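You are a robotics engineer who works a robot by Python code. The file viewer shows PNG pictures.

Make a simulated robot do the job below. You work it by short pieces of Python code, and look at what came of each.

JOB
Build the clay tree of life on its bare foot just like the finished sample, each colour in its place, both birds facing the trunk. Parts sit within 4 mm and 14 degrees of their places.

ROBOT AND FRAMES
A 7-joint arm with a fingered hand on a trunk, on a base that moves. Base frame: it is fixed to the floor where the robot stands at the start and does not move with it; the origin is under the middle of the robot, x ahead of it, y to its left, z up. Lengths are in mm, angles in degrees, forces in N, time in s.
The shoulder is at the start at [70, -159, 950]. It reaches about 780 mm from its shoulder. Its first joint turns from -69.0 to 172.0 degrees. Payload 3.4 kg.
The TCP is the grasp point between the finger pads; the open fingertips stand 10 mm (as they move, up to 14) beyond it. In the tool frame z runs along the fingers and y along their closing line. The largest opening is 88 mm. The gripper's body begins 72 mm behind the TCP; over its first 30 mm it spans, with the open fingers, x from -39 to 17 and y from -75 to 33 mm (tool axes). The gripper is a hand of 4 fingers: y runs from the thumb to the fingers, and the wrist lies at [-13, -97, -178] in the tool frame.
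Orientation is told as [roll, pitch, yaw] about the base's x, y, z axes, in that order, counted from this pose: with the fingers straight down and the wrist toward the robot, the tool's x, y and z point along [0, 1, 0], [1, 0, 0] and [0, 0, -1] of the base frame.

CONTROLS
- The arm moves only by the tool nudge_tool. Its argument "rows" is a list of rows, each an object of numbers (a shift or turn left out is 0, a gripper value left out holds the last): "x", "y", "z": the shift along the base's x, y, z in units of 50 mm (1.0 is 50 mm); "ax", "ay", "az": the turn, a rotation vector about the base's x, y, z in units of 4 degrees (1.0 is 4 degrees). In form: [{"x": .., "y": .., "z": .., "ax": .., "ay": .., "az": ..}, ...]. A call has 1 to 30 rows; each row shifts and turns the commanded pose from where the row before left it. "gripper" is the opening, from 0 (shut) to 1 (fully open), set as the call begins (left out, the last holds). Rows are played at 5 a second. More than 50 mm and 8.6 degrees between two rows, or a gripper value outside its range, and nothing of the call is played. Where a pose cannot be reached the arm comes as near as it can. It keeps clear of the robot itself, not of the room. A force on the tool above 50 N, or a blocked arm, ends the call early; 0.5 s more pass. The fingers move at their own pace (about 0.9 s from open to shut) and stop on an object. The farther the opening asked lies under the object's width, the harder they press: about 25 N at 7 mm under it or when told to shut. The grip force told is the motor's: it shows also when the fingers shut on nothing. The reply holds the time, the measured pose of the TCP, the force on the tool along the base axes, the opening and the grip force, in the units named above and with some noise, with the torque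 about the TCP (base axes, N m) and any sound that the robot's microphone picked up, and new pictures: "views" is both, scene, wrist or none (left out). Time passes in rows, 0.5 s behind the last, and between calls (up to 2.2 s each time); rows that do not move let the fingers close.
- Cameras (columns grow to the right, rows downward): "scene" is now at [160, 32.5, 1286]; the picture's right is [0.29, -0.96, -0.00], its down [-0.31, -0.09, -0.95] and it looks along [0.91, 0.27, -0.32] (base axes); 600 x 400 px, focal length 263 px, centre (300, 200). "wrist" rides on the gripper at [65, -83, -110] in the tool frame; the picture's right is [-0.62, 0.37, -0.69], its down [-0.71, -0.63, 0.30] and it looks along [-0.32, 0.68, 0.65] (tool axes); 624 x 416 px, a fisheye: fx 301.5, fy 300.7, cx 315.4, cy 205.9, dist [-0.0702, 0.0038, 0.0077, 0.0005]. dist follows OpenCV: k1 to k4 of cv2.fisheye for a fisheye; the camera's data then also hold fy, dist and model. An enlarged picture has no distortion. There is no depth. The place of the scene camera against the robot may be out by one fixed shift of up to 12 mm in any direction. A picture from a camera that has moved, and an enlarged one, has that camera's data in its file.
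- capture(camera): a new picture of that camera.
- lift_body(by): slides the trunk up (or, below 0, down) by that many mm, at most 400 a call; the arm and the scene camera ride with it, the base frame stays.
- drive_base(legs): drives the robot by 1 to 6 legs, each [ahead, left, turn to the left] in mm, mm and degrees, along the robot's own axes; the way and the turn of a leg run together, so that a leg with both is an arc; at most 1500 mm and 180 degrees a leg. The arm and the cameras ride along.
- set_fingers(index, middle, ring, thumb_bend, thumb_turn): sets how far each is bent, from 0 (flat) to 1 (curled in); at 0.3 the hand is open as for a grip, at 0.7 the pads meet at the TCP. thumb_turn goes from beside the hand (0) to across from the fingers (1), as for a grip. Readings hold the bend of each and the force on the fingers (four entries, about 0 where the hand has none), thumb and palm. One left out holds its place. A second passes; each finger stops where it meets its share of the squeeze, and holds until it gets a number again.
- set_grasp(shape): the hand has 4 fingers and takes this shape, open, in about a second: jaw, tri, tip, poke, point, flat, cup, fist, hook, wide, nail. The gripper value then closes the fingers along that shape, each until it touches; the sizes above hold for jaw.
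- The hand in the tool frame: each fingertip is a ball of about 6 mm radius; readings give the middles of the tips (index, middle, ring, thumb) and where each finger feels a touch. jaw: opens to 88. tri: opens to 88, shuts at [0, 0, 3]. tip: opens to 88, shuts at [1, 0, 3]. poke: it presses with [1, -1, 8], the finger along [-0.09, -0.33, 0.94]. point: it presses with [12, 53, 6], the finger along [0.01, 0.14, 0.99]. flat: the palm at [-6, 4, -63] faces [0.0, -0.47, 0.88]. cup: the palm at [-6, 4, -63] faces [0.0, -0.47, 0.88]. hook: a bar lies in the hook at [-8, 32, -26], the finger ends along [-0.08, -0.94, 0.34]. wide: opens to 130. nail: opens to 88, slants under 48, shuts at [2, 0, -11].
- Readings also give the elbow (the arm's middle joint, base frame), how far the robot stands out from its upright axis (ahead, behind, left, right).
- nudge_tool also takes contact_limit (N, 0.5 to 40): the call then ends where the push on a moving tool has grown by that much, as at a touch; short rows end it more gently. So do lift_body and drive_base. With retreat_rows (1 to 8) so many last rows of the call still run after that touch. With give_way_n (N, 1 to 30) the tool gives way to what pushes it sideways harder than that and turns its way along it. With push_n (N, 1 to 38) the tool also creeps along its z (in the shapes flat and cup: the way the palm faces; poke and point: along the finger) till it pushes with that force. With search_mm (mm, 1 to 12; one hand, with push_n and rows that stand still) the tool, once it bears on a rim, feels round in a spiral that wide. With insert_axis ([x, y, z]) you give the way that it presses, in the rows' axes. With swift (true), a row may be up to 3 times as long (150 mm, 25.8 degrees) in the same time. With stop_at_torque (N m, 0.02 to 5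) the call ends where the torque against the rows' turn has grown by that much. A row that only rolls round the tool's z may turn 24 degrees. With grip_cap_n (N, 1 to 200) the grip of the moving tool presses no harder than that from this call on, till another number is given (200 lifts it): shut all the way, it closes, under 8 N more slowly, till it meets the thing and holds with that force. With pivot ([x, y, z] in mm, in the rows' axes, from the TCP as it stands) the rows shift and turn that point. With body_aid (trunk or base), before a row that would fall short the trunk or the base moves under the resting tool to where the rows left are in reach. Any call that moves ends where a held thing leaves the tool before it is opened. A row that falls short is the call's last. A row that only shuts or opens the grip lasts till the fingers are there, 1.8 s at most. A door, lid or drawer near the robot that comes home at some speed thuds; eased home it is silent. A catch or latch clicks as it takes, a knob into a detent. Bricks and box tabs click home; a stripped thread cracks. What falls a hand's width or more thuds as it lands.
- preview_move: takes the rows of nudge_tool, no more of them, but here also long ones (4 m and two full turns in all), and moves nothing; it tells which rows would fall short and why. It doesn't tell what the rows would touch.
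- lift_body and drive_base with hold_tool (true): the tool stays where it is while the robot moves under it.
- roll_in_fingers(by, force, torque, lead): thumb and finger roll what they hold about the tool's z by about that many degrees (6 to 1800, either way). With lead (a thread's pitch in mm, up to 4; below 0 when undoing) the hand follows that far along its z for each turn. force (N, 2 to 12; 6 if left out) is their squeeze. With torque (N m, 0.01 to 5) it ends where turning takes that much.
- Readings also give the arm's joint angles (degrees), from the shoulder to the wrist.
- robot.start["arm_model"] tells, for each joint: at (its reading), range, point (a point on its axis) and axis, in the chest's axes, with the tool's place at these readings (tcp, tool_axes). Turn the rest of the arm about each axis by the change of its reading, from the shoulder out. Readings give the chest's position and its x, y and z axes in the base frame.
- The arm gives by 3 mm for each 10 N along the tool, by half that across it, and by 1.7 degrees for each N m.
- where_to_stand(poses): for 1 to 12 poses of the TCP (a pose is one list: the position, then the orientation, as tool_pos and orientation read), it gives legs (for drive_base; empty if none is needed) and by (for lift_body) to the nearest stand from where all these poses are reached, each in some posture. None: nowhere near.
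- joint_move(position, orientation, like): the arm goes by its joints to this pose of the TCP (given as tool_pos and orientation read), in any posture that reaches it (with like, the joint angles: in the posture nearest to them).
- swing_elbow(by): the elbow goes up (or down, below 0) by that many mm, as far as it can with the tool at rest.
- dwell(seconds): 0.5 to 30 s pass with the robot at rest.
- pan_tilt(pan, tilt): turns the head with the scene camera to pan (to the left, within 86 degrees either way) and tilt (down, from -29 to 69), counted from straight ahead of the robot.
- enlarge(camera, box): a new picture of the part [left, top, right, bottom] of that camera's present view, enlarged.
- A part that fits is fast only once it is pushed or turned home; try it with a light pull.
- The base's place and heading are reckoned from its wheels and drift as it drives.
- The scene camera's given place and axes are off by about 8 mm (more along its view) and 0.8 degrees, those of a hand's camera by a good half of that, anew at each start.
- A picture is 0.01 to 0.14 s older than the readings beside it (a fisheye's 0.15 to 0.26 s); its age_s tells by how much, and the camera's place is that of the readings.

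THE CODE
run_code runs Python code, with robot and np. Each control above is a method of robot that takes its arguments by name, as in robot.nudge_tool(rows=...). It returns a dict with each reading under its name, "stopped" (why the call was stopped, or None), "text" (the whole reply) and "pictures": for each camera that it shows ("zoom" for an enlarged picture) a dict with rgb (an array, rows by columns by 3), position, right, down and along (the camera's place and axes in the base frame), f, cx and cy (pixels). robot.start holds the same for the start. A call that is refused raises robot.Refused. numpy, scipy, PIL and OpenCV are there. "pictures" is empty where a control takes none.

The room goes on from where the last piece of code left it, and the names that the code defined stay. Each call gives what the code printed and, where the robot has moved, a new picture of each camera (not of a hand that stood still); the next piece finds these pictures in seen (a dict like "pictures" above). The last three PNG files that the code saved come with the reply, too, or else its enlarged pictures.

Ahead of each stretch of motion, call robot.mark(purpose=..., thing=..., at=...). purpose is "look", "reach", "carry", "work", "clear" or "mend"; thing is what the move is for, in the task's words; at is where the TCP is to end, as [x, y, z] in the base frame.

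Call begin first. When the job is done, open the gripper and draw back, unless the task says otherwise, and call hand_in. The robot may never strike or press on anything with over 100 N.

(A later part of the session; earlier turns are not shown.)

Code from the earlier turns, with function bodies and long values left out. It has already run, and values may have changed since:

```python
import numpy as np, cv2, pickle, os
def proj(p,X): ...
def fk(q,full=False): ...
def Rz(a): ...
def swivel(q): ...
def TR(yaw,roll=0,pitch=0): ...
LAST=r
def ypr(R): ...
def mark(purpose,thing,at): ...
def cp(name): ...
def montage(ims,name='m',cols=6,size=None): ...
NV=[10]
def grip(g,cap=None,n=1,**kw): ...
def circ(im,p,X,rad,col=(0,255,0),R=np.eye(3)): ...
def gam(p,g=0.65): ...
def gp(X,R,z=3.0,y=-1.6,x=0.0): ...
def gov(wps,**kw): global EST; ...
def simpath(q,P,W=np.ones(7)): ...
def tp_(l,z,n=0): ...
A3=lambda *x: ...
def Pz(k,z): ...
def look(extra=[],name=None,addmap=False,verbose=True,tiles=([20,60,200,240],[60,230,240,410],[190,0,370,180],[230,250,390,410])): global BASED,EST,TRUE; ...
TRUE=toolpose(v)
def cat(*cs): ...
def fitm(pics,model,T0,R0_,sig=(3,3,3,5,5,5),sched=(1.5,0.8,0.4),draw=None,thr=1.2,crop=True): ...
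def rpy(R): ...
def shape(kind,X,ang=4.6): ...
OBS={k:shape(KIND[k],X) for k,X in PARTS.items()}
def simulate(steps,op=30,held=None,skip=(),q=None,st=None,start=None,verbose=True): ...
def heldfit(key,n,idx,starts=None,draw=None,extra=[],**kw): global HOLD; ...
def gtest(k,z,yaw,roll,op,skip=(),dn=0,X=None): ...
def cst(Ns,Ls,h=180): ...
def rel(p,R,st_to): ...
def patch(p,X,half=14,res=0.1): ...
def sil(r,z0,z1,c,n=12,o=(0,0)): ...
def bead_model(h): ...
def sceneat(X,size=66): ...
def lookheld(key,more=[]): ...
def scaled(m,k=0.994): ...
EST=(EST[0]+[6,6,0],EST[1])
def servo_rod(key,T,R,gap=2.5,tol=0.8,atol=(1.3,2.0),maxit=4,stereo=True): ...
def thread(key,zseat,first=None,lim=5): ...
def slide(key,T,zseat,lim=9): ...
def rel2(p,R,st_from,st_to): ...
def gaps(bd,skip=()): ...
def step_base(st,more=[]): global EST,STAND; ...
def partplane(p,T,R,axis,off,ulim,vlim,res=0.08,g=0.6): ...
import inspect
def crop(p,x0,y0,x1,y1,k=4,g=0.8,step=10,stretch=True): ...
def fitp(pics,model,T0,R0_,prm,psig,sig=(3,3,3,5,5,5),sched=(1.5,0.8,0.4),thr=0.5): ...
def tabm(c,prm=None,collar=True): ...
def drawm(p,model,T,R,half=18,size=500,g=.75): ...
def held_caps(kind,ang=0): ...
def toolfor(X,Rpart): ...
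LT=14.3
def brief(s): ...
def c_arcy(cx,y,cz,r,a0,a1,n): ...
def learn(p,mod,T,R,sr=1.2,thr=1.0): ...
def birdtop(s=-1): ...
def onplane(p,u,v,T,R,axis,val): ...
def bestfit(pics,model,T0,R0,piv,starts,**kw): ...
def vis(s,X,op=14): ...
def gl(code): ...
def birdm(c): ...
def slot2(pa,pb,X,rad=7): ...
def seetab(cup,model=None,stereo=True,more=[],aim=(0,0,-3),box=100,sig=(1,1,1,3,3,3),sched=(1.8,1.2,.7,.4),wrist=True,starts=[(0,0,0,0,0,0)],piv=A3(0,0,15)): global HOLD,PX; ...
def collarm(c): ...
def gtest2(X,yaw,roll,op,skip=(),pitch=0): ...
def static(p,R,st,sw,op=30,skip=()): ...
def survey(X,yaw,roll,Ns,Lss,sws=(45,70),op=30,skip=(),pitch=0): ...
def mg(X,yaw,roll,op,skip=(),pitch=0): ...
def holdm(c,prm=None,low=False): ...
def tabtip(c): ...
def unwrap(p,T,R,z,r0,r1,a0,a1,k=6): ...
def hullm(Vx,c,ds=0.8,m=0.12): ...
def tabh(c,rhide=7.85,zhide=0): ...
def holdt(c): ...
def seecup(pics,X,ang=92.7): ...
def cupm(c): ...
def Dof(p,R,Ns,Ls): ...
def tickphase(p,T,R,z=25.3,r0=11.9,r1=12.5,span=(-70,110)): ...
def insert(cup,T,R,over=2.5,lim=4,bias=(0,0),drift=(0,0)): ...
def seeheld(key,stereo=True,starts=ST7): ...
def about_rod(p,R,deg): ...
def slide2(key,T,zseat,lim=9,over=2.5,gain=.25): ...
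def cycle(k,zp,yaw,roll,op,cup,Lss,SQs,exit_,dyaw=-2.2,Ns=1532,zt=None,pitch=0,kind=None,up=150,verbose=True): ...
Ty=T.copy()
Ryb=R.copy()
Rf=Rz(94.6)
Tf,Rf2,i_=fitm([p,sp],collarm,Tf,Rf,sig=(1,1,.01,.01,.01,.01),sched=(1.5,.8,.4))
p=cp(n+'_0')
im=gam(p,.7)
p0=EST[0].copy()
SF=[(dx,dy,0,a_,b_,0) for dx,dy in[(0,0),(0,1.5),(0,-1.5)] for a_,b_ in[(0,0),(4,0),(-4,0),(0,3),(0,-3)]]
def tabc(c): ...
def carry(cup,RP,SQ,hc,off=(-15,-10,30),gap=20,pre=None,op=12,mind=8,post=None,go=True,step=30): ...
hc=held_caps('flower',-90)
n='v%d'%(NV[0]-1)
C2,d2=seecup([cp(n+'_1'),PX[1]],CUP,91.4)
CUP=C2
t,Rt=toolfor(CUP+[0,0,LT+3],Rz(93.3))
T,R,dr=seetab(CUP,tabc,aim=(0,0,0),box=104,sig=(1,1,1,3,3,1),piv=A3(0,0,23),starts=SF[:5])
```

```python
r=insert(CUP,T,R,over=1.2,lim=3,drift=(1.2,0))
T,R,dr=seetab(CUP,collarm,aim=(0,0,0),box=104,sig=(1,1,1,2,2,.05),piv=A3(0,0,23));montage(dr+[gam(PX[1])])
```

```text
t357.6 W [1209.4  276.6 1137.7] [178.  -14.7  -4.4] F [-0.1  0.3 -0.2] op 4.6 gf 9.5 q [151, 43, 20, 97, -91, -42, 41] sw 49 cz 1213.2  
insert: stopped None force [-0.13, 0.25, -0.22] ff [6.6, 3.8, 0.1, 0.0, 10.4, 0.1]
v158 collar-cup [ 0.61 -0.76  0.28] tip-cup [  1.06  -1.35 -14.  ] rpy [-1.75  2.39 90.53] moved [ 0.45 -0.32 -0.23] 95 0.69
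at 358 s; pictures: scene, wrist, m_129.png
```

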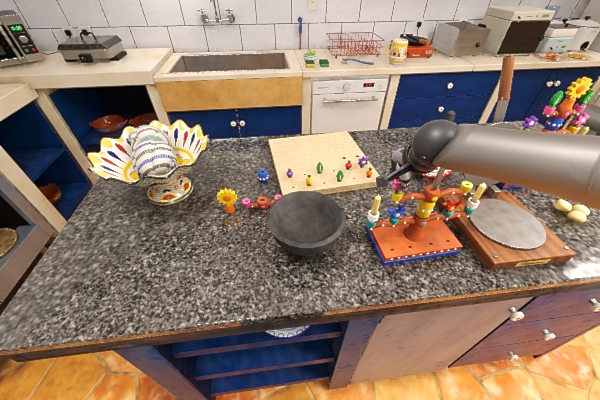

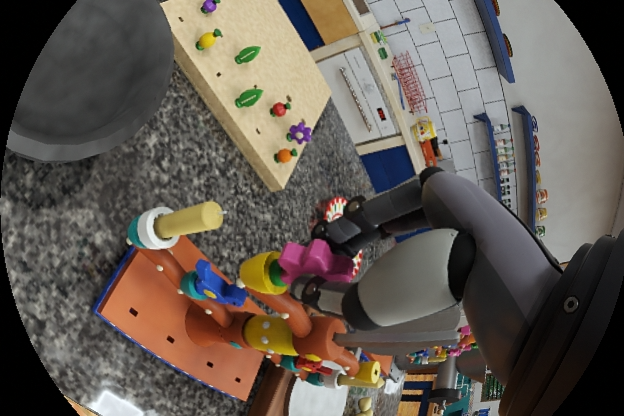

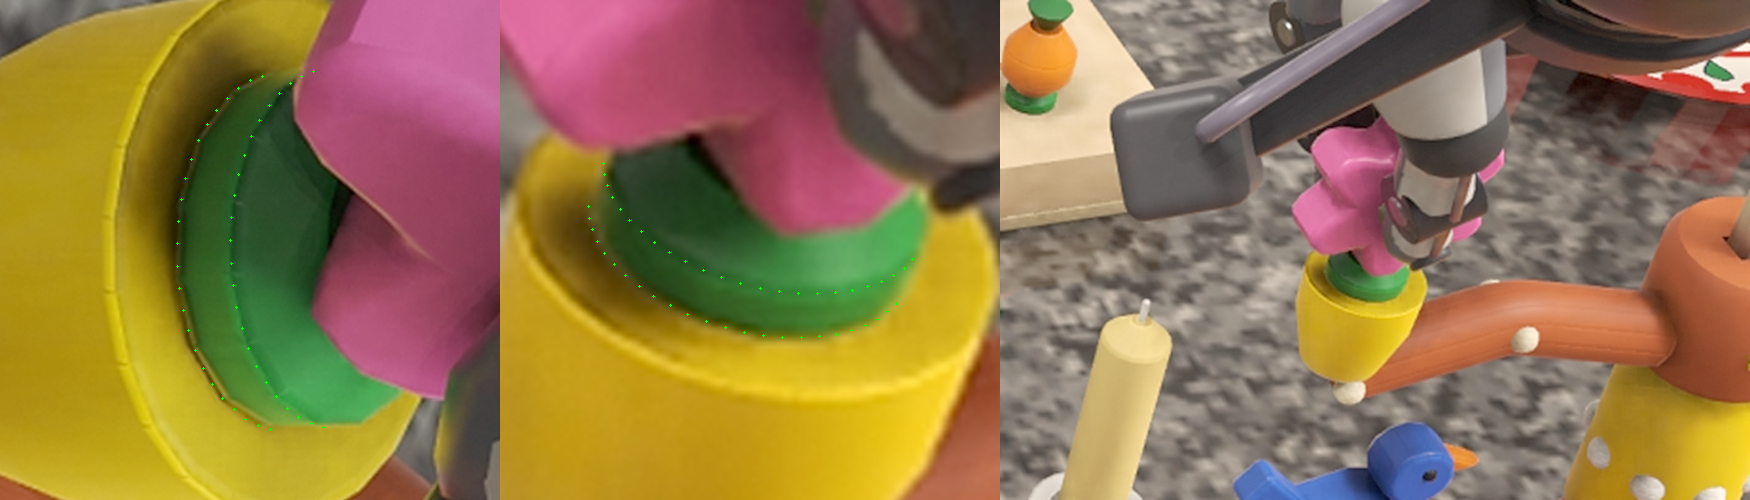

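```python
OBS['pinkfl']=shape('flower',T,2.4)
ex=[(EST[0]+[0,0,45],EST[1])]
for roll in(-25,-15):
    cycle('purplefl',974,184.6,roll,28,tp_(87.2,1117.8),(200,260,320),[(1700,260)],ex,up=190,zt=1235)
```

```text
184.6 -25 Ls 200 [1081.  253. 1167.] mm (17, 1) D 560 head 339 arm [(15, 'pinkfl', 'fore')] [(7, 'pinkfl', 'thumb1'), (19, 'orange', 'thumb2')] sw 36 q [98, 18, 33, 37, -76, -34, 17]
       1700 260 mm (16, 1) D 558 head 337 arm [(25, 'pinkfl', 'fore')] [(19, 'yellow', 'thumb1'), (25, 'orange', 'thumb2')] sw 48 q [152, 44, 17, 95, -92, -45, 29] (5, 'cam')
184.6 -25 Ls 260 [1081.  193. 1167.] mm (17, 1) D 556 head 332 arm [(24, 'pinkfl', 'fore')] [(7, 'pinkfl', 'thumb1'), (19, 'orange', 'thumb2')] sw 33 q [100, 12, 31, 41, -79, -36, 27]
       1700 260 mm (16, 1) D 554 head 337 arm [(30, 'rod', 'fore')] [(19, 'yellow', 'thumb1'), (25, 'orange', 'thumb2')] sw 48 q [152, 44, 17, 95, -92, -45, 29] (5, 'cam')
184.6 -25 Ls 320 [1081.  133. 1167.] mm (17, 1) D 559 head 319 arm [(6, 'rod', 'fore')] [(7, 'pinkfl', 'thumb1'), (19, 'orange', 'thumb2')] sw 32 q [99, 5, 32, 39, -80, -40, 32]
       1700 260 mm (16, 1) D 557 head 331 arm [(10, 'rod', 'fore')] [(19, 'yellow', 'thumb1'), (25, 'orange', 'thumb2')] sw 48 q [152, 44, 17, 95, -92, -45, 29] (5, 'cam')
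184.6 -15 Ls 200 [1081.  253. 1167.] mm (17, 1) D 566 head 340 arm [(8, 'pinkfl', 'fore')] [(7, 'pinkfl', 'thumb1'), (19, 'orange', 'thumb2')] sw 44 q [95, 21, 42, 32, -64, -35, 3]
       1700 260 mm (18, 1) D 564 head 343 arm [(19, 'pinkfl', 'fore')] [(19, 'yellow', 'thumb1'), (25, 'orange', 'thumb2')] sw 57 q [150, 51, 23, 91, -84, -47, 21] (2, 'cam')
184.6 -15 Ls 260 [1081.  193. 1167.] mm (17, 1) D 559 head 338 arm [(7, 'rod', 'fore')] [(7, 'pinkfl', 'thumb1'), (19, 'orange', 'thumb2')] sw 40 q [99, 16, 38, 39, -70, -35, 17]
       1700 260 mm (18, 1) D 557 head 344 arm [(11, 'rod', 'fore')] [(19, 'yellow', 'thumb1'), (25, 'orange', 'thumb2')] sw 57 q [150, 52, 23, 91, -84, -47, 21] (2, 'cam')
184.6 -15 Ls 320 [1081.  133. 1167.] mm (17, 1) D 558 head 329 arm [(-10, 'rod', 'fore')] [(7, 'pinkfl', 'thumb1'), (19, 'orange', 'thumb2')] sw 38 q [99, 10, 37, 39, -72, -37, 25]
       1700 260 mm (18, 1) D 556 head 342 arm [(-4, 'rod', 'fore')] [(19, 'yellow', 'thumb1'), (25, 'orange', 'thumb2')] sw 58 q [150, 52, 23, 91, -84, -47, 21] (2, 'cam')
at 358 s; pictures: none, as the robot has not moved
```

```python
for roll in(-35,-25,-15,0): survey(Pz('purplefl',974),184.6,roll,1532,(200,230,260,290),sws=(35,60,85),op=28,skip=('purplefl',))
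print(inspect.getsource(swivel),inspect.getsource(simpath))
```

```text
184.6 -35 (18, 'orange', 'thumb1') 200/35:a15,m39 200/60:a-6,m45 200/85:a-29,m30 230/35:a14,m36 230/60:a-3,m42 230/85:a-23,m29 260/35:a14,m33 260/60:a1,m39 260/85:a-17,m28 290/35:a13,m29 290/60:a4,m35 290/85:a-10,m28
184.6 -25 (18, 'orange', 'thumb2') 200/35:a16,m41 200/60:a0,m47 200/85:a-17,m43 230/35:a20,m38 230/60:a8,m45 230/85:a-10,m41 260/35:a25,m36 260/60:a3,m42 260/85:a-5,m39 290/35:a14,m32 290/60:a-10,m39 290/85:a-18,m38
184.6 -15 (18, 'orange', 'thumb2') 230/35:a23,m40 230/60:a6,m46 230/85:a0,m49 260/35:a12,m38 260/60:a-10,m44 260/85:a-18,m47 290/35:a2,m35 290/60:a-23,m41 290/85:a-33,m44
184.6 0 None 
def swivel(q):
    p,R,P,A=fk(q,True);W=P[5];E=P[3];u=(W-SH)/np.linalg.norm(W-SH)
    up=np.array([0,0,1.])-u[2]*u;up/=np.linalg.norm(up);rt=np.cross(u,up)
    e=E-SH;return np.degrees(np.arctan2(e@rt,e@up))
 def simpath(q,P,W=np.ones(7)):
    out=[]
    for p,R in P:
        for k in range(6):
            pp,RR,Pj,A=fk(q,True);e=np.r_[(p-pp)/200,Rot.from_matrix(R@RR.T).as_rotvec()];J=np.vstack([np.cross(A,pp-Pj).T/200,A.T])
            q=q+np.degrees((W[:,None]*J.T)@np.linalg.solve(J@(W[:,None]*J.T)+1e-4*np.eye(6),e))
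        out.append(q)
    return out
at 358 s; pictures: none, as the robot has not moved
```

```python
for roll in(-25,-15): survey(Pz('purplefl',974),184.6,roll,1532,(200,230,260),sws=(0,12,24),op=28,skip=('purplefl',))
Rk=TR(184.6,-22);tk=gp(Pz('purplefl',974),Rk,y=-2.3);cup=tp_(87.2,1117.8);Rp=TR(182.4,-22);tpl=gp(cup+[0,0,24],Rp,y=-2.3)
for Ls in(225,250):
  for sw in(15,25):
    SP=cst(1532,Ls);w=rel(tk+[15,0,170],Rk,SP)
    s=simulate(ex+[('swivel',sw+10),w,('base',SP),(tk+[0,0,60],Rk),(tk,Rk)],op=28,skip=('purplefl',),verbose=False);print(Ls,sw,brief(s),s['sw'])
    SQ=cst(1715,Ls);w2=rel2(tpl+[-15,0,0],Rp,SP,SQ)[0];w2[2]=1235
    s2=simulate([(tk+[0,0,150],Rk),(w2,Rp),('base',SQ),(tpl+[0,0,36],Rp),(tpl,Rp)],op=28,q=s['q'],st=s['st'],start=s['start'],skip=('purplefl','floor'),verbose=False);print('      ',brief(s2),vis(s2,cup+[0,0,6],12)[0])
```

```text
184.6 -25 (18, 'orange', 'thumb2') 200/0:a33,m30 200/12:a28,m34 200/24:a22,m38 230/0:a33,m27 230/12:a29,m31 230/24:a25,m35 260/0:a32,m24 260/12:a30,m28 260/24:a27,m32
184.6 -15 (18, 'orange', 'thumb2') 230/0:a29,m30 230/12:a28,m34 230/24:a26,m37 260/0:a34,m27 260/12:a34,m31 260/24:a22,m35
225 15 mm (12, 1) D 559 head 295 arm [(26, 'pinkfl', 'fore')] [(7, 'pinkfl', 'thumb1'), (19, 'orange', 'thumb2')] sw 19 q [102, 11, 17, 39, -54, -29, 13] [51, 25, 26, 26, 21, 19]
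       mm (16, 1) D 560 head 326 arm [(34, 'pinkfl', 'fore')] [(19, 'yellow', 'thumb1'), (24, 'orange', 'thumb2')] sw 31 q [152, 34, 2, 85, -65, -30, 11] (1, 'cam')
225 25 mm (13, 1) D 559 head 317 arm [(23, 'pinkfl', 'fore')] [(7, 'pinkfl', 'thumb1'), (19, 'orange', 'thumb2')] sw 26 q [101, 14, 24, 39, -63, -31, 16] [51, 35, 33, 33, 29, 26]
       mm (17, 1) D 560 head 335 arm [(32, 'pinkfl', 'fore')] [(19, 'yellow', 'thumb1'), (24, 'orange', 'thumb2')] sw 41 q [151, 40, 10, 85, -76, -37, 15] (1, 'cam')
250 15 mm (12, 1) D 557 head 294 arm [(29, 'pinkfl', 'fore')] [(7, 'pinkfl', 'thumb1'), (19, 'orange', 'thumb2')] sw 17 q [102, 8, 15, 40, -55, -30, 18] [51, 25, 24, 24, 20, 17]
       mm (15, 1) D 558 head 315 arm [(38, 'pinkfl', 'fore')] [(19, 'yellow', 'thumb1'), (24, 'orange', 'thumb2')] sw 27 q [152, 30, 1, 88, -65, -29, 16] (5, 'cam')
250 25 mm (13, 1) D 557 head 316 arm [(27, 'pinkfl', 'fore')] [(7, 'pinkfl', 'thumb1'), (19, 'orange', 'thumb2')] sw 25 q [101, 11, 23, 40, -64, -32, 20] [51, 35, 31, 31, 27, 25]
       mm (17, 1) D 558 head 328 arm [(36, 'pinkfl', 'fore')] [(19, 'yellow', 'thumb1'), (24, 'orange', 'thumb2')] sw 38 q [151, 37, 9, 88, -76, -36, 21] (5, 'cam')
at 358 s; pictures: none, as the robot has not moved
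```

```python
Rk=TR(184.6,-25);tk=gp(Pz('purplefl',974.5),Rk,y=-2.3);SP=cst(1532,255);w=rel(tk+[15,0,190],Rk,SP)
ex=[(EST[0]+[0,0,48],EST[1])]
mark('clear','pink flower',ex[0][0])
grip(29/88,200)
r=gov(ex,step=16,hold=1)
n=look([(CUP+[0,0,15],110)]);sp=sceneat(Ty+[0,-20,5],80)
T,R,i_=fitm([cp(n+'_0'),sp],collarm,CUP+[.6,-.5,0],Rz(92),sig=(1,1,1,1,1,.01),sched=(1.5,.8,.4));print(T-tp_(-87.2,1117.6),rpy(R),i_)
s=simulate([w,('base',SP),(tk+[0,0,36],Rk)],op=29,verbose=False);print(brief(s))
montage([gam(cp(n+'_0')),gam(sp)])
```

```text
t359.1 W [1209.4  276.6 1137.6] [178.  -14.6  -4.4] F [ 0.1  0.1 -0.1] op 27.5 gf 0.1 q [151, 43, 20, 97, -91, -42, 41] sw 49 cz 1213.2  
   tips [[7.7, 21.4, 2.7], [-6.6, 21.2, 3.9], [-21.1, -6.0, -47.3], [-0.2, -20.1, 3.3]] ff [0.1, 0.0, 0.0, 0.1, 0.1, 0.1] tq [0.02, 0.01, 0.0]
t360.4 W [1209.5  274.8 1186. ] [178.  -14.6  -4.4] F [0.1 0.3 0. ] op 27.4 gf 0.1 q [154, 42, 22, 93, -83, -47, 33] sw 51 cz 1213.2  
v160 n 4427 tool [1209.58  275.31 1187.56] [177.9  -14.64  -4.25] true-read [0.1 0.5 1.6]
[-0.77 -0.77 -0.38] [ 1.91 -5.45 91.91] {'n': 92, 'inl': 0.85, 'd': array([-0.07,  0.2 ,  0.15,  5.38,  2.1 ,  0.  ])}
mm (19, 1) D 553 head 332 arm [(38, 'rod', 'fore')] [(15, 'pinkfl', 'thumb1'), (17, 'purplefl', 'index1')] sw 34 q [105, 13, 32, 43, -78, -39, 24]
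at 360 s; pictures: scene, wrist, m_130.png
```

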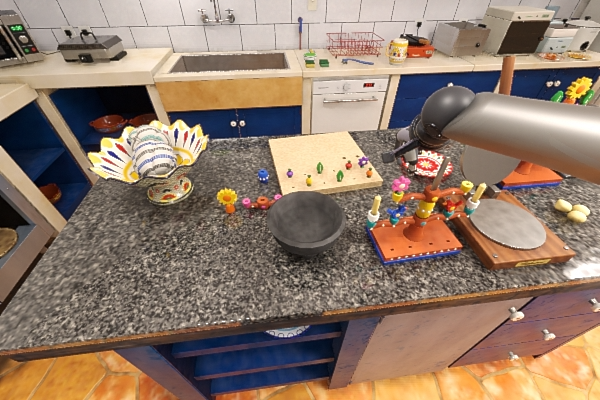

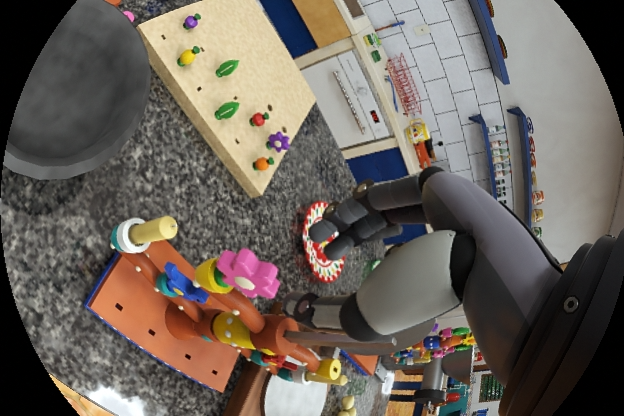

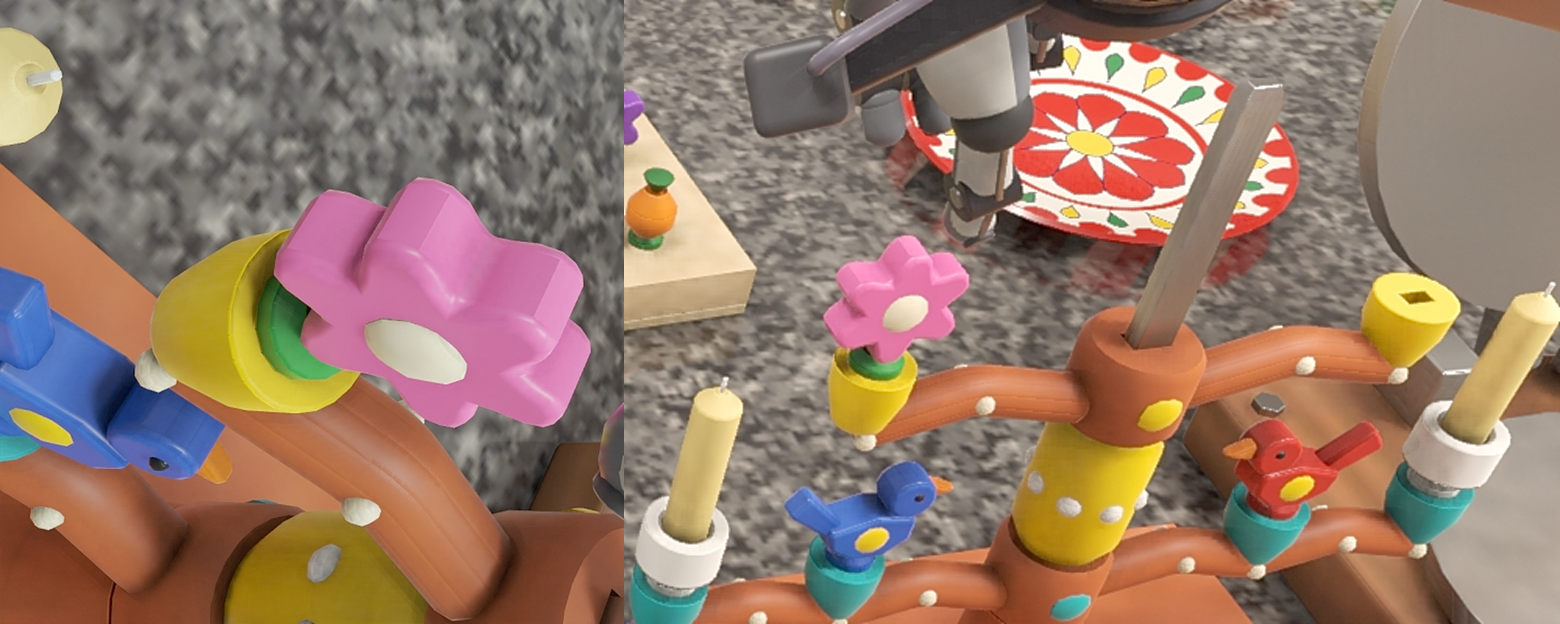

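```python
mark('reach','purple flower',tk)
r=gov([w],step=30,rstep=7)
n=step_base(SP)
s=simulate([(tk+[0,0,36],Rk),(tk,Rk)],op=29,skip=('purplefl',),verbose=False);print(brief(s))
assert min([x[0] for k,x in s['gaps'].items() if k.startswith('ARM')]+[99])>=18 and s['D']<566
r=gov([(tk+[0,0,80],Rk),(tk+[0,0,36],Rk)],step=24,blend=12,hold=2)
Tf=Pz('purplefl',949.7);n=look([(Tf+[0,0,18],110)]);print(TRUE[0]-tk)
sp=sceneat(tp_(-60,1190),90);p=cp(n+'_0');Rf=Rz(94.6)
Tf,Rf2,i_=fitm([p],collarm,Tf,Rf,sig=(1,1,.01,.01,.01,.01),sched=(1.8,.8,.4));print(Tf-Pz('purplefl',949.7),i_)
s=simulate([(tk,Rk)],op=29,skip=('purplefl',),verbose=False);print(brief(s))
im=gam(p,.7);circ(im,p,Tf+[0,0,2.85],7.85);circ(im,p,Tf,7.85,(255,0,0))
montage([im,gam(sp)],size=530)
```

```text
t362.3 W [1081.5  196.6 1165.5] [-175.4  -24.6   -0.2] F [-0.5 -0.4  0.3] op 27.4 gf 0.0 q [122, 16, 36, 48, -71, -52, 13] sw 40 cz 1214.1  
t364.4 W [ 900.6  327.9 1165.7] [-175.5  -24.8    0. ] F [-0.6 -0.3 -0.5] op 27.4 gf 0.1 q [122, 16, 36, 48, -71, -52, 13] sw 40 cz 1214.4  
base [1606.    99.  -180.1] wanted [1601.9   96.4  180. ] [758.0, 257.0, 260.0, 295.0]
rebased [-0.  3.] base [1606.2   95.8 -180.1]
v162 n 3735 tool [ 900.85  324.86 1169.87] [-175.68  -24.81   -0.08] true-read [-0.  -0.   4.2]
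mm (34, 2) D 561 head 337 arm [(17, 'pinkfl', 'fore')] [(19, 'orange', 'thumb2')] sw 33 q [98, 11, 31, 37, -76, -36, 23]
Traceback (most recent call last):
  File "code202", line 6, in <module>
    assert min([x[0] for k,x in s['gaps'].items() if k.startswith('ARM')]+[99])>=18 and s['D']<566
           ^^^^^^^^^^^^^^^^^^^^^^^^^^^^^^^^^^^^^^^^^^^^^^^^^^^^^^^^^^^^^^^^^^^^^^^^^^^^^^^^^^^^^^^
AssertionError
at 364 s; pictures: scene, wrist, 1418_zoom.png, 1419_zoom.png, 1420_zoom.png
```

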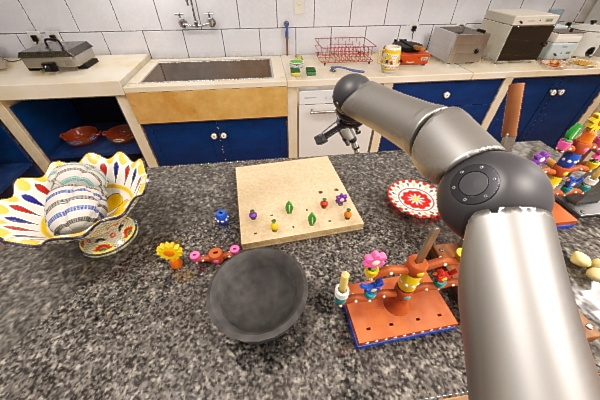

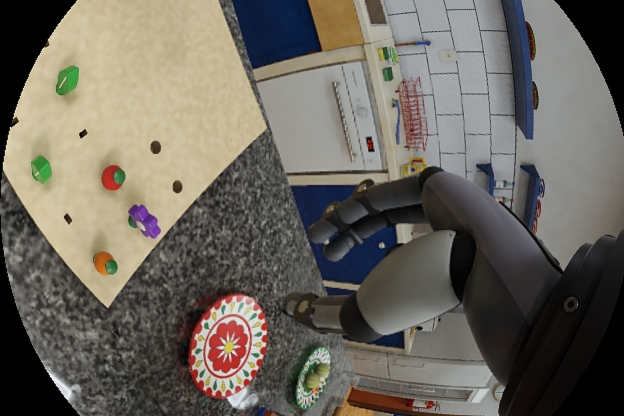

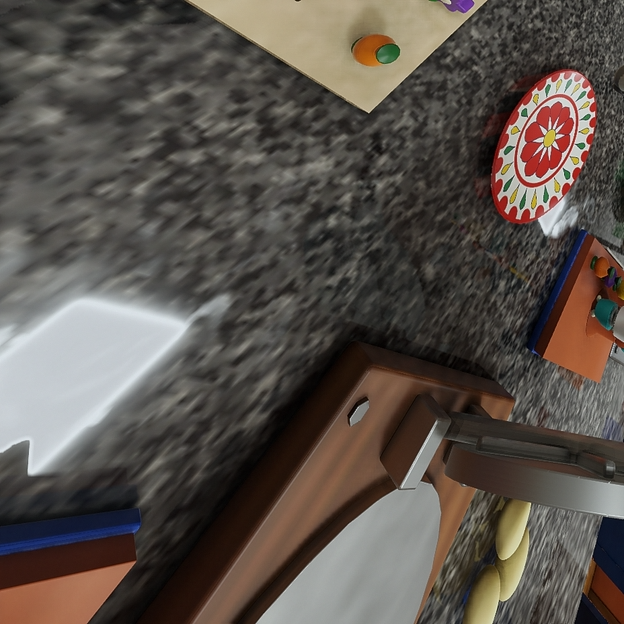

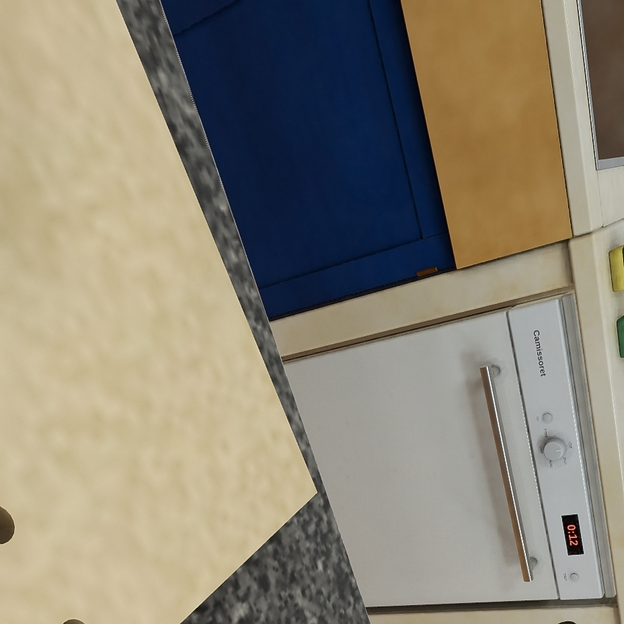

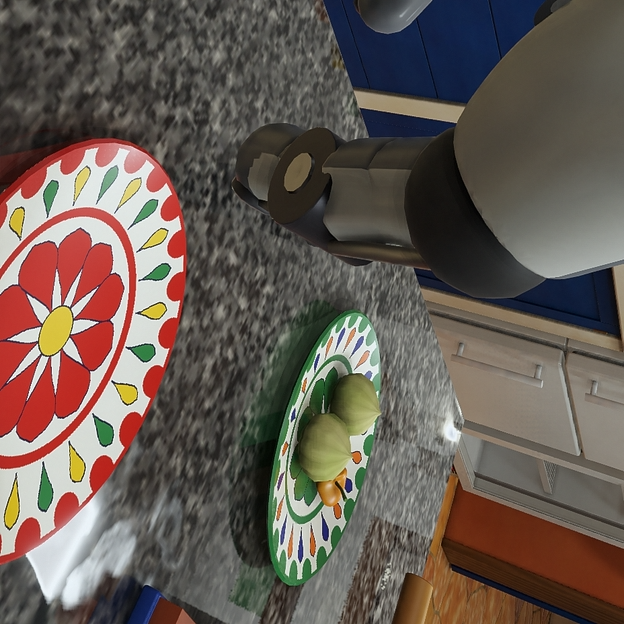

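```python
def armP(s):
    st=s['st'];P=fk(s['q'],True)[2];return P@Rz(st[2]).T+A3(st[0],st[1],st[3])
print(armP(s).round(),LAST['elbow'])
for roll in(-25,-21,-17):
  for zz in(974.5,977):
    Rk_=TR(184.6,roll);tk_=gp(Pz('purplefl',zz),Rk_,y=-2.3);s_=simulate([(tk_+[0,0,36],Rk_),(tk_,Rk_)],op=29,skip=('purplefl',),verbose=False);print(roll,zz,'D%.0f'%s_['D'],{k:v for k,v in s_['gaps'].items() if k.startswith('ARM')})
for sw in(30,20):
    s_=simulate([('swivel',sw),(tk+[0,0,36],Rk),(tk,Rk)],op=29,skip=('purplefl',),verbose=False);print(sw,brief(s_))
s0=simulate([(EST[0]+[0,0,.1],EST[1])],verbose=False);P=armP(s0)
sp=sceneat((P[3]+P[5])/2,260);im=gam(sp)
for f_ in np.linspace(0,1,9):
    X=P[3]+f_*(P[5]-P[3]);uv=proj(sp,X);d=X-sp['position'];e=np.cross(d,P[5]-P[3]);e/=np.linalg.norm(e)
    for sg in(1,-1): cv2.circle(im,tuple(proj(sp,X+sg*38*e).astype(int)),2,(0,255,0),-1)
montage([im],size=600)
```

```text
[[1536.  188. 1219.]
 [1537.  255. 1219.]
 [1455.  271. 1231.]
 [1259.  295. 1234.]
 [1162.  296. 1220.]
 [ 981.  267. 1144.]
 [ 946.  283. 1104.]] [1198.9, 741.4, 1343.8]
-25 974.5 D561 {'ARM-rod': (32, 'fore'), 'ARM-pinkfl': (17, 'fore'), 'ARM-leaf1': (35, 'cam')}
-25 977 D561 {'ARM-rod': (32, 'fore'), 'ARM-pinkfl': (19, 'fore'), 'ARM-leaf1': (37, 'cam')}
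-21 974.5 D562 {'ARM-rod': (24, 'fore'), 'ARM-pinkfl': (19, 'fore'), 'ARM-leaf1': (42, 'cam')}
-21 977 D561 {'ARM-rod': (24, 'fore'), 'ARM-pinkfl': (21, 'fore'), 'ARM-leaf1': (44, 'cam')}
-17 974.5 D563 {'ARM-rod': (15, 'fore'), 'ARM-pinkfl': (21, 'fore')}
-17 977 D563 {'ARM-rod': (16, 'fore'), 'ARM-pinkfl': (23, 'fore')}
30 mm (31, 2) D 561 head 326 arm [(20, 'pinkfl', 'fore')] [(19, 'orange', 'thumb2')] sw 23 q [100, 8, 22, 37, -65, -33, 21]
20 mm (28, 2) D 561 head 317 arm [(23, 'pinkfl', 'fore')] [(19, 'orange', 'thumb2')] sw 13 q [101, 5, 12, 37, -53, -31, 18]
at 364 s; pictures: m_131.png
```

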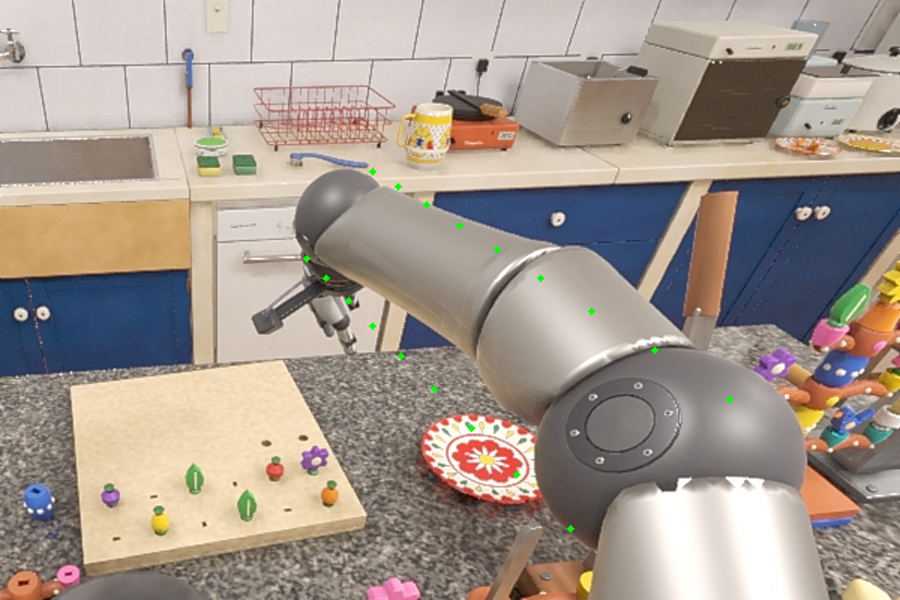

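```python
Rk=TR(184.6,-23);tk=gp(Pz('purplefl',975.5),Rk,y=-2.2)
r=gov([(tk+[0,0,80],Rk),(tk+[0,0,36],Rk)],step=24,blend=12,hold=2)
Tf=Pz('purplefl',949.7);n=look([(Tf+[0,0,18],110)]);print(TRUE[0]-tk)
sp=sceneat(tp_(-60,1170),90);p=cp(n+'_0');Rf=Rz(94.6)
Tf,Rf2,i_=fitm([p],collarm,Tf,Rf,sig=(1,1,.01,.01,.01,.01),sched=(1.8,.8,.4));print(Tf-Pz('purplefl',949.7),i_)
s=simulate([(tk,Rk)],op=29,skip=('purplefl',),verbose=False);print(brief(s),armP(s)[3:6].round())
im=gam(p,.7);circ(im,p,Tf+[0,0,2.85],7.85);circ(im,p,Tf,7.85,(255,0,0))
montage([im,gam(sp)],size=530)
```

```text
t366.8 W [ 881.   318.9 1010.7] [-175.1  -23.1    0. ] F [ 0.1  0.  -0.3] op 27.4 gf 0.1 q [105, 12, 29, 42, -72, -37, 21] sw 32 cz 1213.1  
rebased [0.  2.8] base [1605.4   98.9 -180.1]
v164 n 1123 tool [ 880.27  321.67 1015.07] [-175.19  -22.99   -0.04] true-read [0.  0.  4.4]
[ 0.89 -0.86 36.81]
[-1.34  0.17  0.  ] {'n': 45, 'inl': 0.78, 'd': array([-1.34,  0.17,  0.  ,  0.  ,  0.  , -0.  ])}
mm (34, 2) D 560 head 346 arm [(21, 'pinkfl', 'fore')] [(19, 'orange', 'thumb1')] sw 32 q [99, 11, 30, 38, -72, -35, 22] [[1258.  299. 1238.]
 [1162.  301. 1224.]
 [ 981.  273. 1147.]]
at 367 s; pictures: scene, wrist, m_132.png
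```

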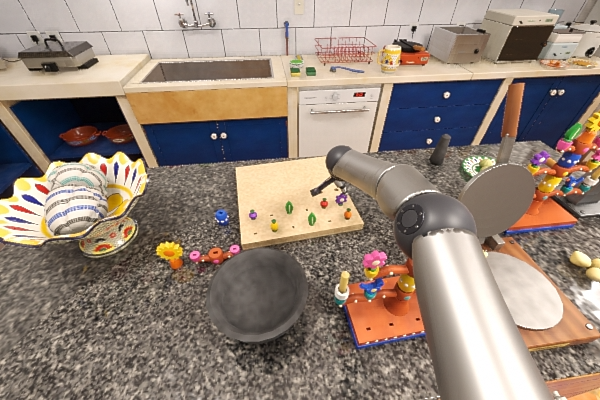

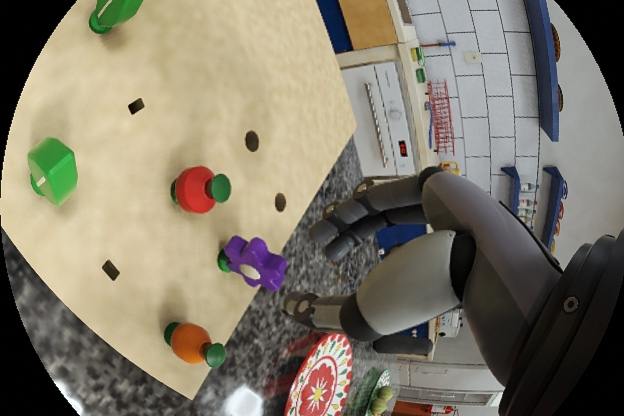

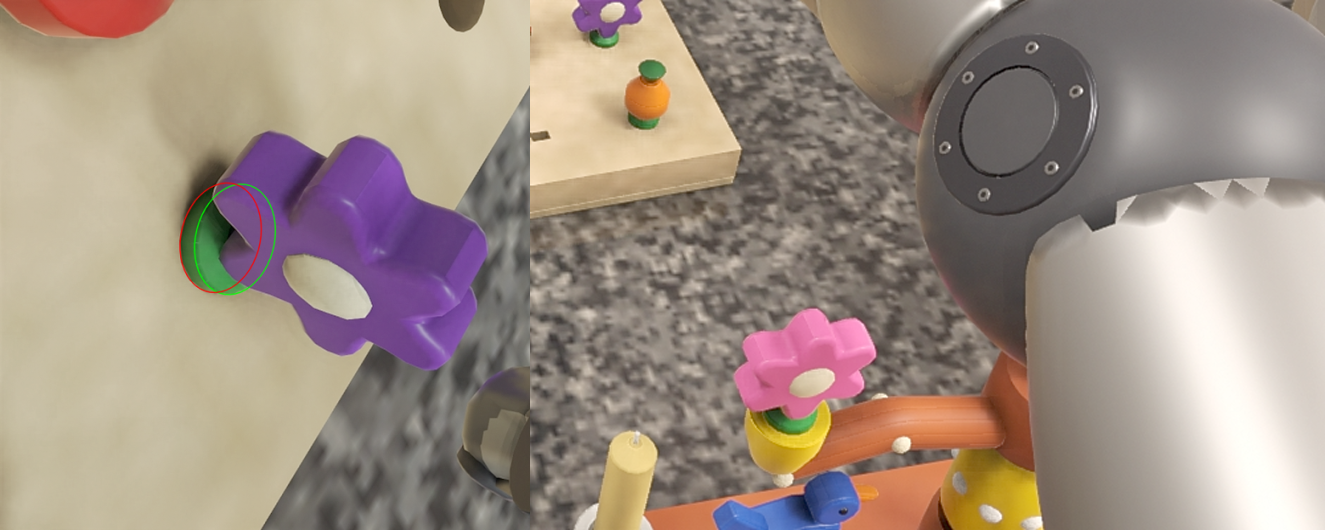

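```python
tk=gp(Tf+[0,0,25.6],Rk,y=-2.0)
r=gov([(tk+[0,0,26],Rk),(tk,Rk)],step=10,blend=0,contact_limit=3,hold=2)
n=look([(Tf+[0,0,18],110)]);print(TRUE[0]-tk,r['stopped'],LAST['finger forces'],TRUE[1].T@(Tf+[0,0,24.5]-TRUE[0]));nb=n
p=cp(n+'_0');im=gam(p,.7);circ(im,p,Tf+[0,0,2.85],7.85);circ(im,p,Tf,7.85,(255,0,0));montage([im,gam(sceneat(tp_(-60,1170),90))])
```

```text
t369.0 W [879.4 324.2 974.1] [-175.6  -22.9    0. ] F [ 0.1 -0.1 -0.1] op 27.4 gf 0.2 q [99, 12, 33, 38, -76, -36, 23] sw 35 cz 1216.8  
v166 n 387 tool [878.69 322.85 978.46] [-175.7   -22.89    0.03] true-read [-0.8 -1.4  4.4]
[0.44 0.13 0.39] None [0.1, 0.0, 0.1, 0.1, 0.1, 0.0] [ 0.66 -1.54  4.34]
at 369 s; pictures: scene, wrist, m_133.png
```

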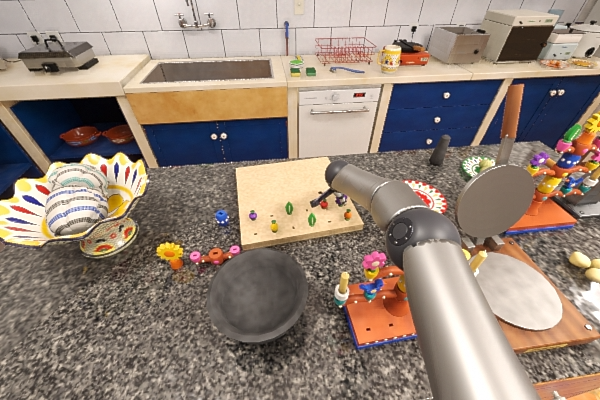

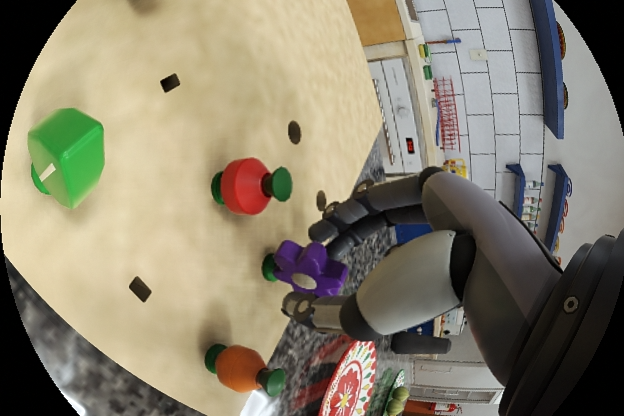

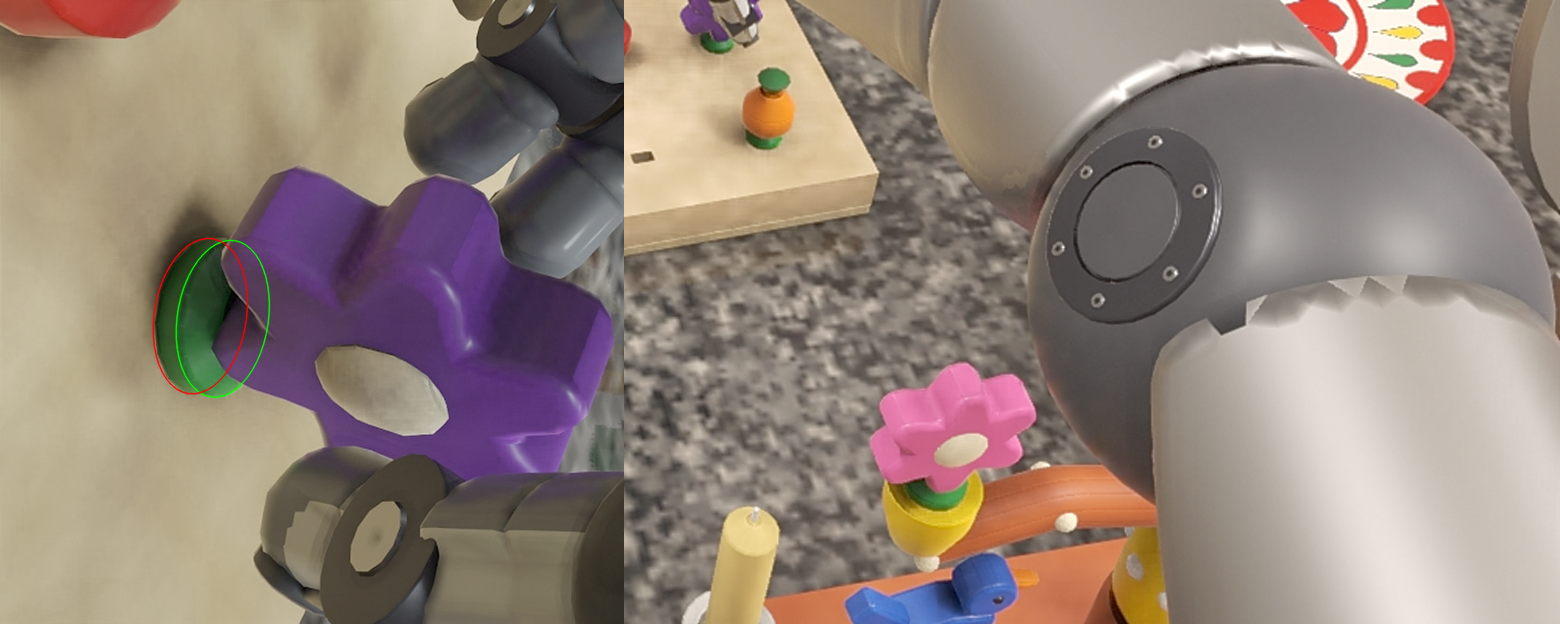

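```python
HOLD=(TRUE[1].T@(Tf-TRUE[0]),TRUE[1].T@Rf)
r=grip(0,10,n=2)
CUP=tp_(87.2,1118.2)+[0.8,-0.8,0]
mark('carry','purple flower',CUP+[0,0,25])
p0=EST[0].copy()
r=gov([(p0+[0,0,16],None),(p0+[2,0,62],None)],step=11,blend=0,hold=2)
T,R,dr=seetab(Tf,tabc,aim=(0,0,6),box=104,sig=(1,1,1,3,3,1),piv=A3(0,0,25),starts=SF);print(LAST['finger forces'])
montage(dr+[gam(PX[0])])
OBS.pop('purplefl',None);hc=held_caps('flower',-90)
for Lq in(255,290): carry(CUP,Rz(92.2),cst(1715,Lq),hc,off=(-15,0,60),pre=[(EST[0]+[10,0,100],EST[1])],go=False)
```

```text
t370.7 W [879.6 323.9 973.9] [-175.6  -22.9    0.1] F [0.1 0.1 0. ] op 6.9 gf 10.2 q [99, 12, 33, 38, -76, -36, 23] sw 35 cz 1216.7  
   tips [[7.1, 10.1, 3.0], [-5.9, 10.2, 3.5], [-21.4, -5.3, -50.4], [0.2, -9.6, 2.6]] ff [4.2, 6.0, 0.1, 0.0, 10.6, 0.0] tq [-0.02, -0.03, 0.02]
t372.8 W [ 881.3  324.3 1035.3] [-175.6  -22.9    0.1] F [-0.5  0.1  0.1] op 6.1 gf 10.2 q [107, 14, 35, 43, -75, -41, 20] sw 38 cz 1209.7  
v168 collar-cup [ 0.1  -0.23 61.68] tip-cup [ 0.53  0.06 47.39] rpy [-1.76 -1.05 92.97] moved [-1.56 -0.71  1.37] 161 0.75
[4.3, 5.5, 0.0, 0.0, 9.9, 0.0]
[-176.5  -21.9   -1.7] [1012.  454. 1240.] mm (18, 1) D 554 head 338 arm [(45, 'rod', 'fore')] [(15, 'yellow', 'held4')] sw 56 q [152, 48, 24, 89, -86, -49, 19] [(4, 'cam'), (18, 'thumb1')]
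[-176.5  -21.9   -1.7] [1012.  419. 1240.] mm (18, 1) D 554 head 335 arm [(45, 'rod', 'fore')] [(15, 'yellow', 'held4')] sw 52 q [152, 44, 24, 92, -87, -49, 26] [(10, 'cam'), (17, 'thumb1')]
at 373 s; pictures: scene, wrist, m_134.png
```

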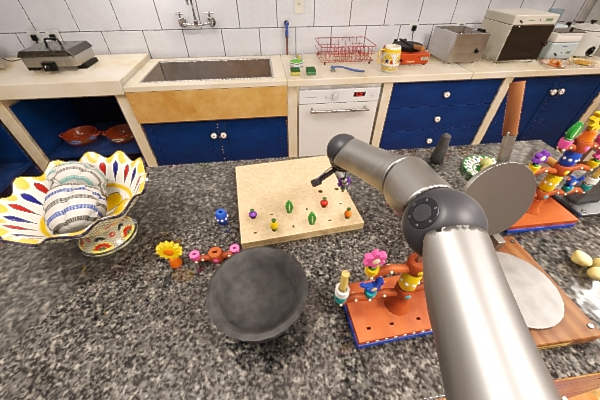

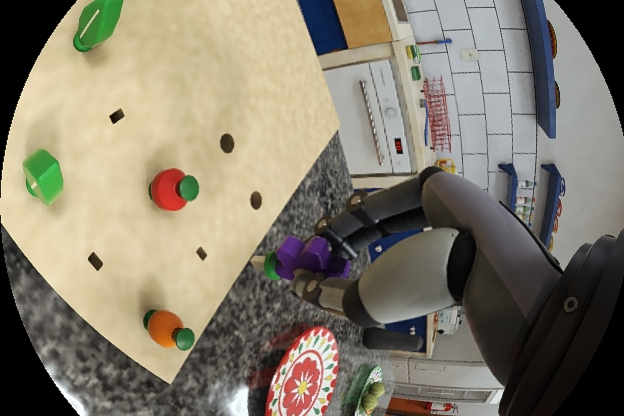

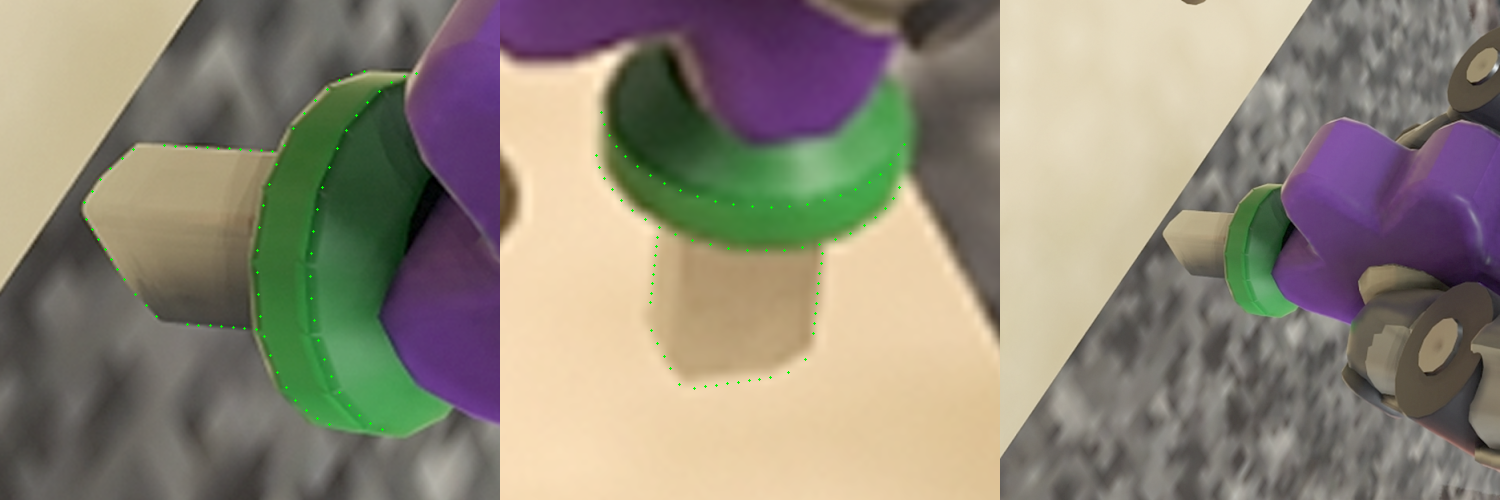

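```python
carry(CUP,Rz(92.2),cst(1715,285),hc,off=(-15,0,60),pre=[(EST[0]+[10,0,100],EST[1])])
T,R,dr=seetab(CUP,tabc,aim=(0,0,0),box=104,sig=(1,1,1,3,3,1),more=[(CUP,80)],piv=A3(0,0,25),starts=SF[:5]);print(LAST['finger forces'])
n='v%d'%(NV[0]-1);C2,d2=seecup([cp(n+'_1'),PX[1]],CUP,92);montage(dr+d2,cols=4,size=380)
```

```text
[-176.5  -21.9   -1.7] [1012.  424. 1240.] mm (18, 1) D 554 head 335 arm [(45, 'rod', 'fore')] [(15, 'yellow', 'held4')] sw 52 q [152, 44, 24, 91, -87, -49, 25] [(9, 'cam'), (17, 'thumb1')]
t375.5 W [1014.8  425.1 1237. ] [-176.1  -21.9   -1.5] F [-0.7  0.7  0.3] op 6.1 gf 10.1 q [151, 40, 29, 80, -76, -55, 13] sw 53 cz 1208.9  
t377.7 W [1192.7  448.4 1238.8] [-176.2  -22.    -1.5] F [ 1.1  1.6 -1.5] op 6.1 gf 10.0 q [151, 40, 29, 80, -76, -54, 13] sw 53 cz 1209.4  
base [1785.7  122.2 -180.1] wanted [1784.9  126.4  180. ] [635.0, 247.0, 245.0, 405.0]
rebased [-0.1  2.7] base [1782.4  121.6 -180.2]
v170 n 4478 tool [1190.03  448.85 1240.15] [-176.16  -21.99   -1.62] true-read [0.  0.  1.3]
t379.4 W [1203.6  451.  1176.7] [-176.7  -22.    -1.6] F [-0.1  0.2 -0.3] op 6.1 gf 10.3 q [153, 42, 21, 91, -84, -47, 24] sw 50 cz 1209.4  
rebased [0.1 0.7] base [1783.1  122.1 -180.1]
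v171 collar-cup [-2.2   0.49 35.02] tip-cup [-2.54  0.55 20.72] rpy [ 1.35 -0.31 92.97] moved [0.57 0.68 0.48] 160 0.88
[4.1, 5.7, 0.0, 0.1, 9.8, 0.1]
cup [1204.61  451.19 1117.51] [-0.89  0.71 -0.69] 92.33 124 0.83
at 379 s; pictures: scene, wrist, m_135.png
```

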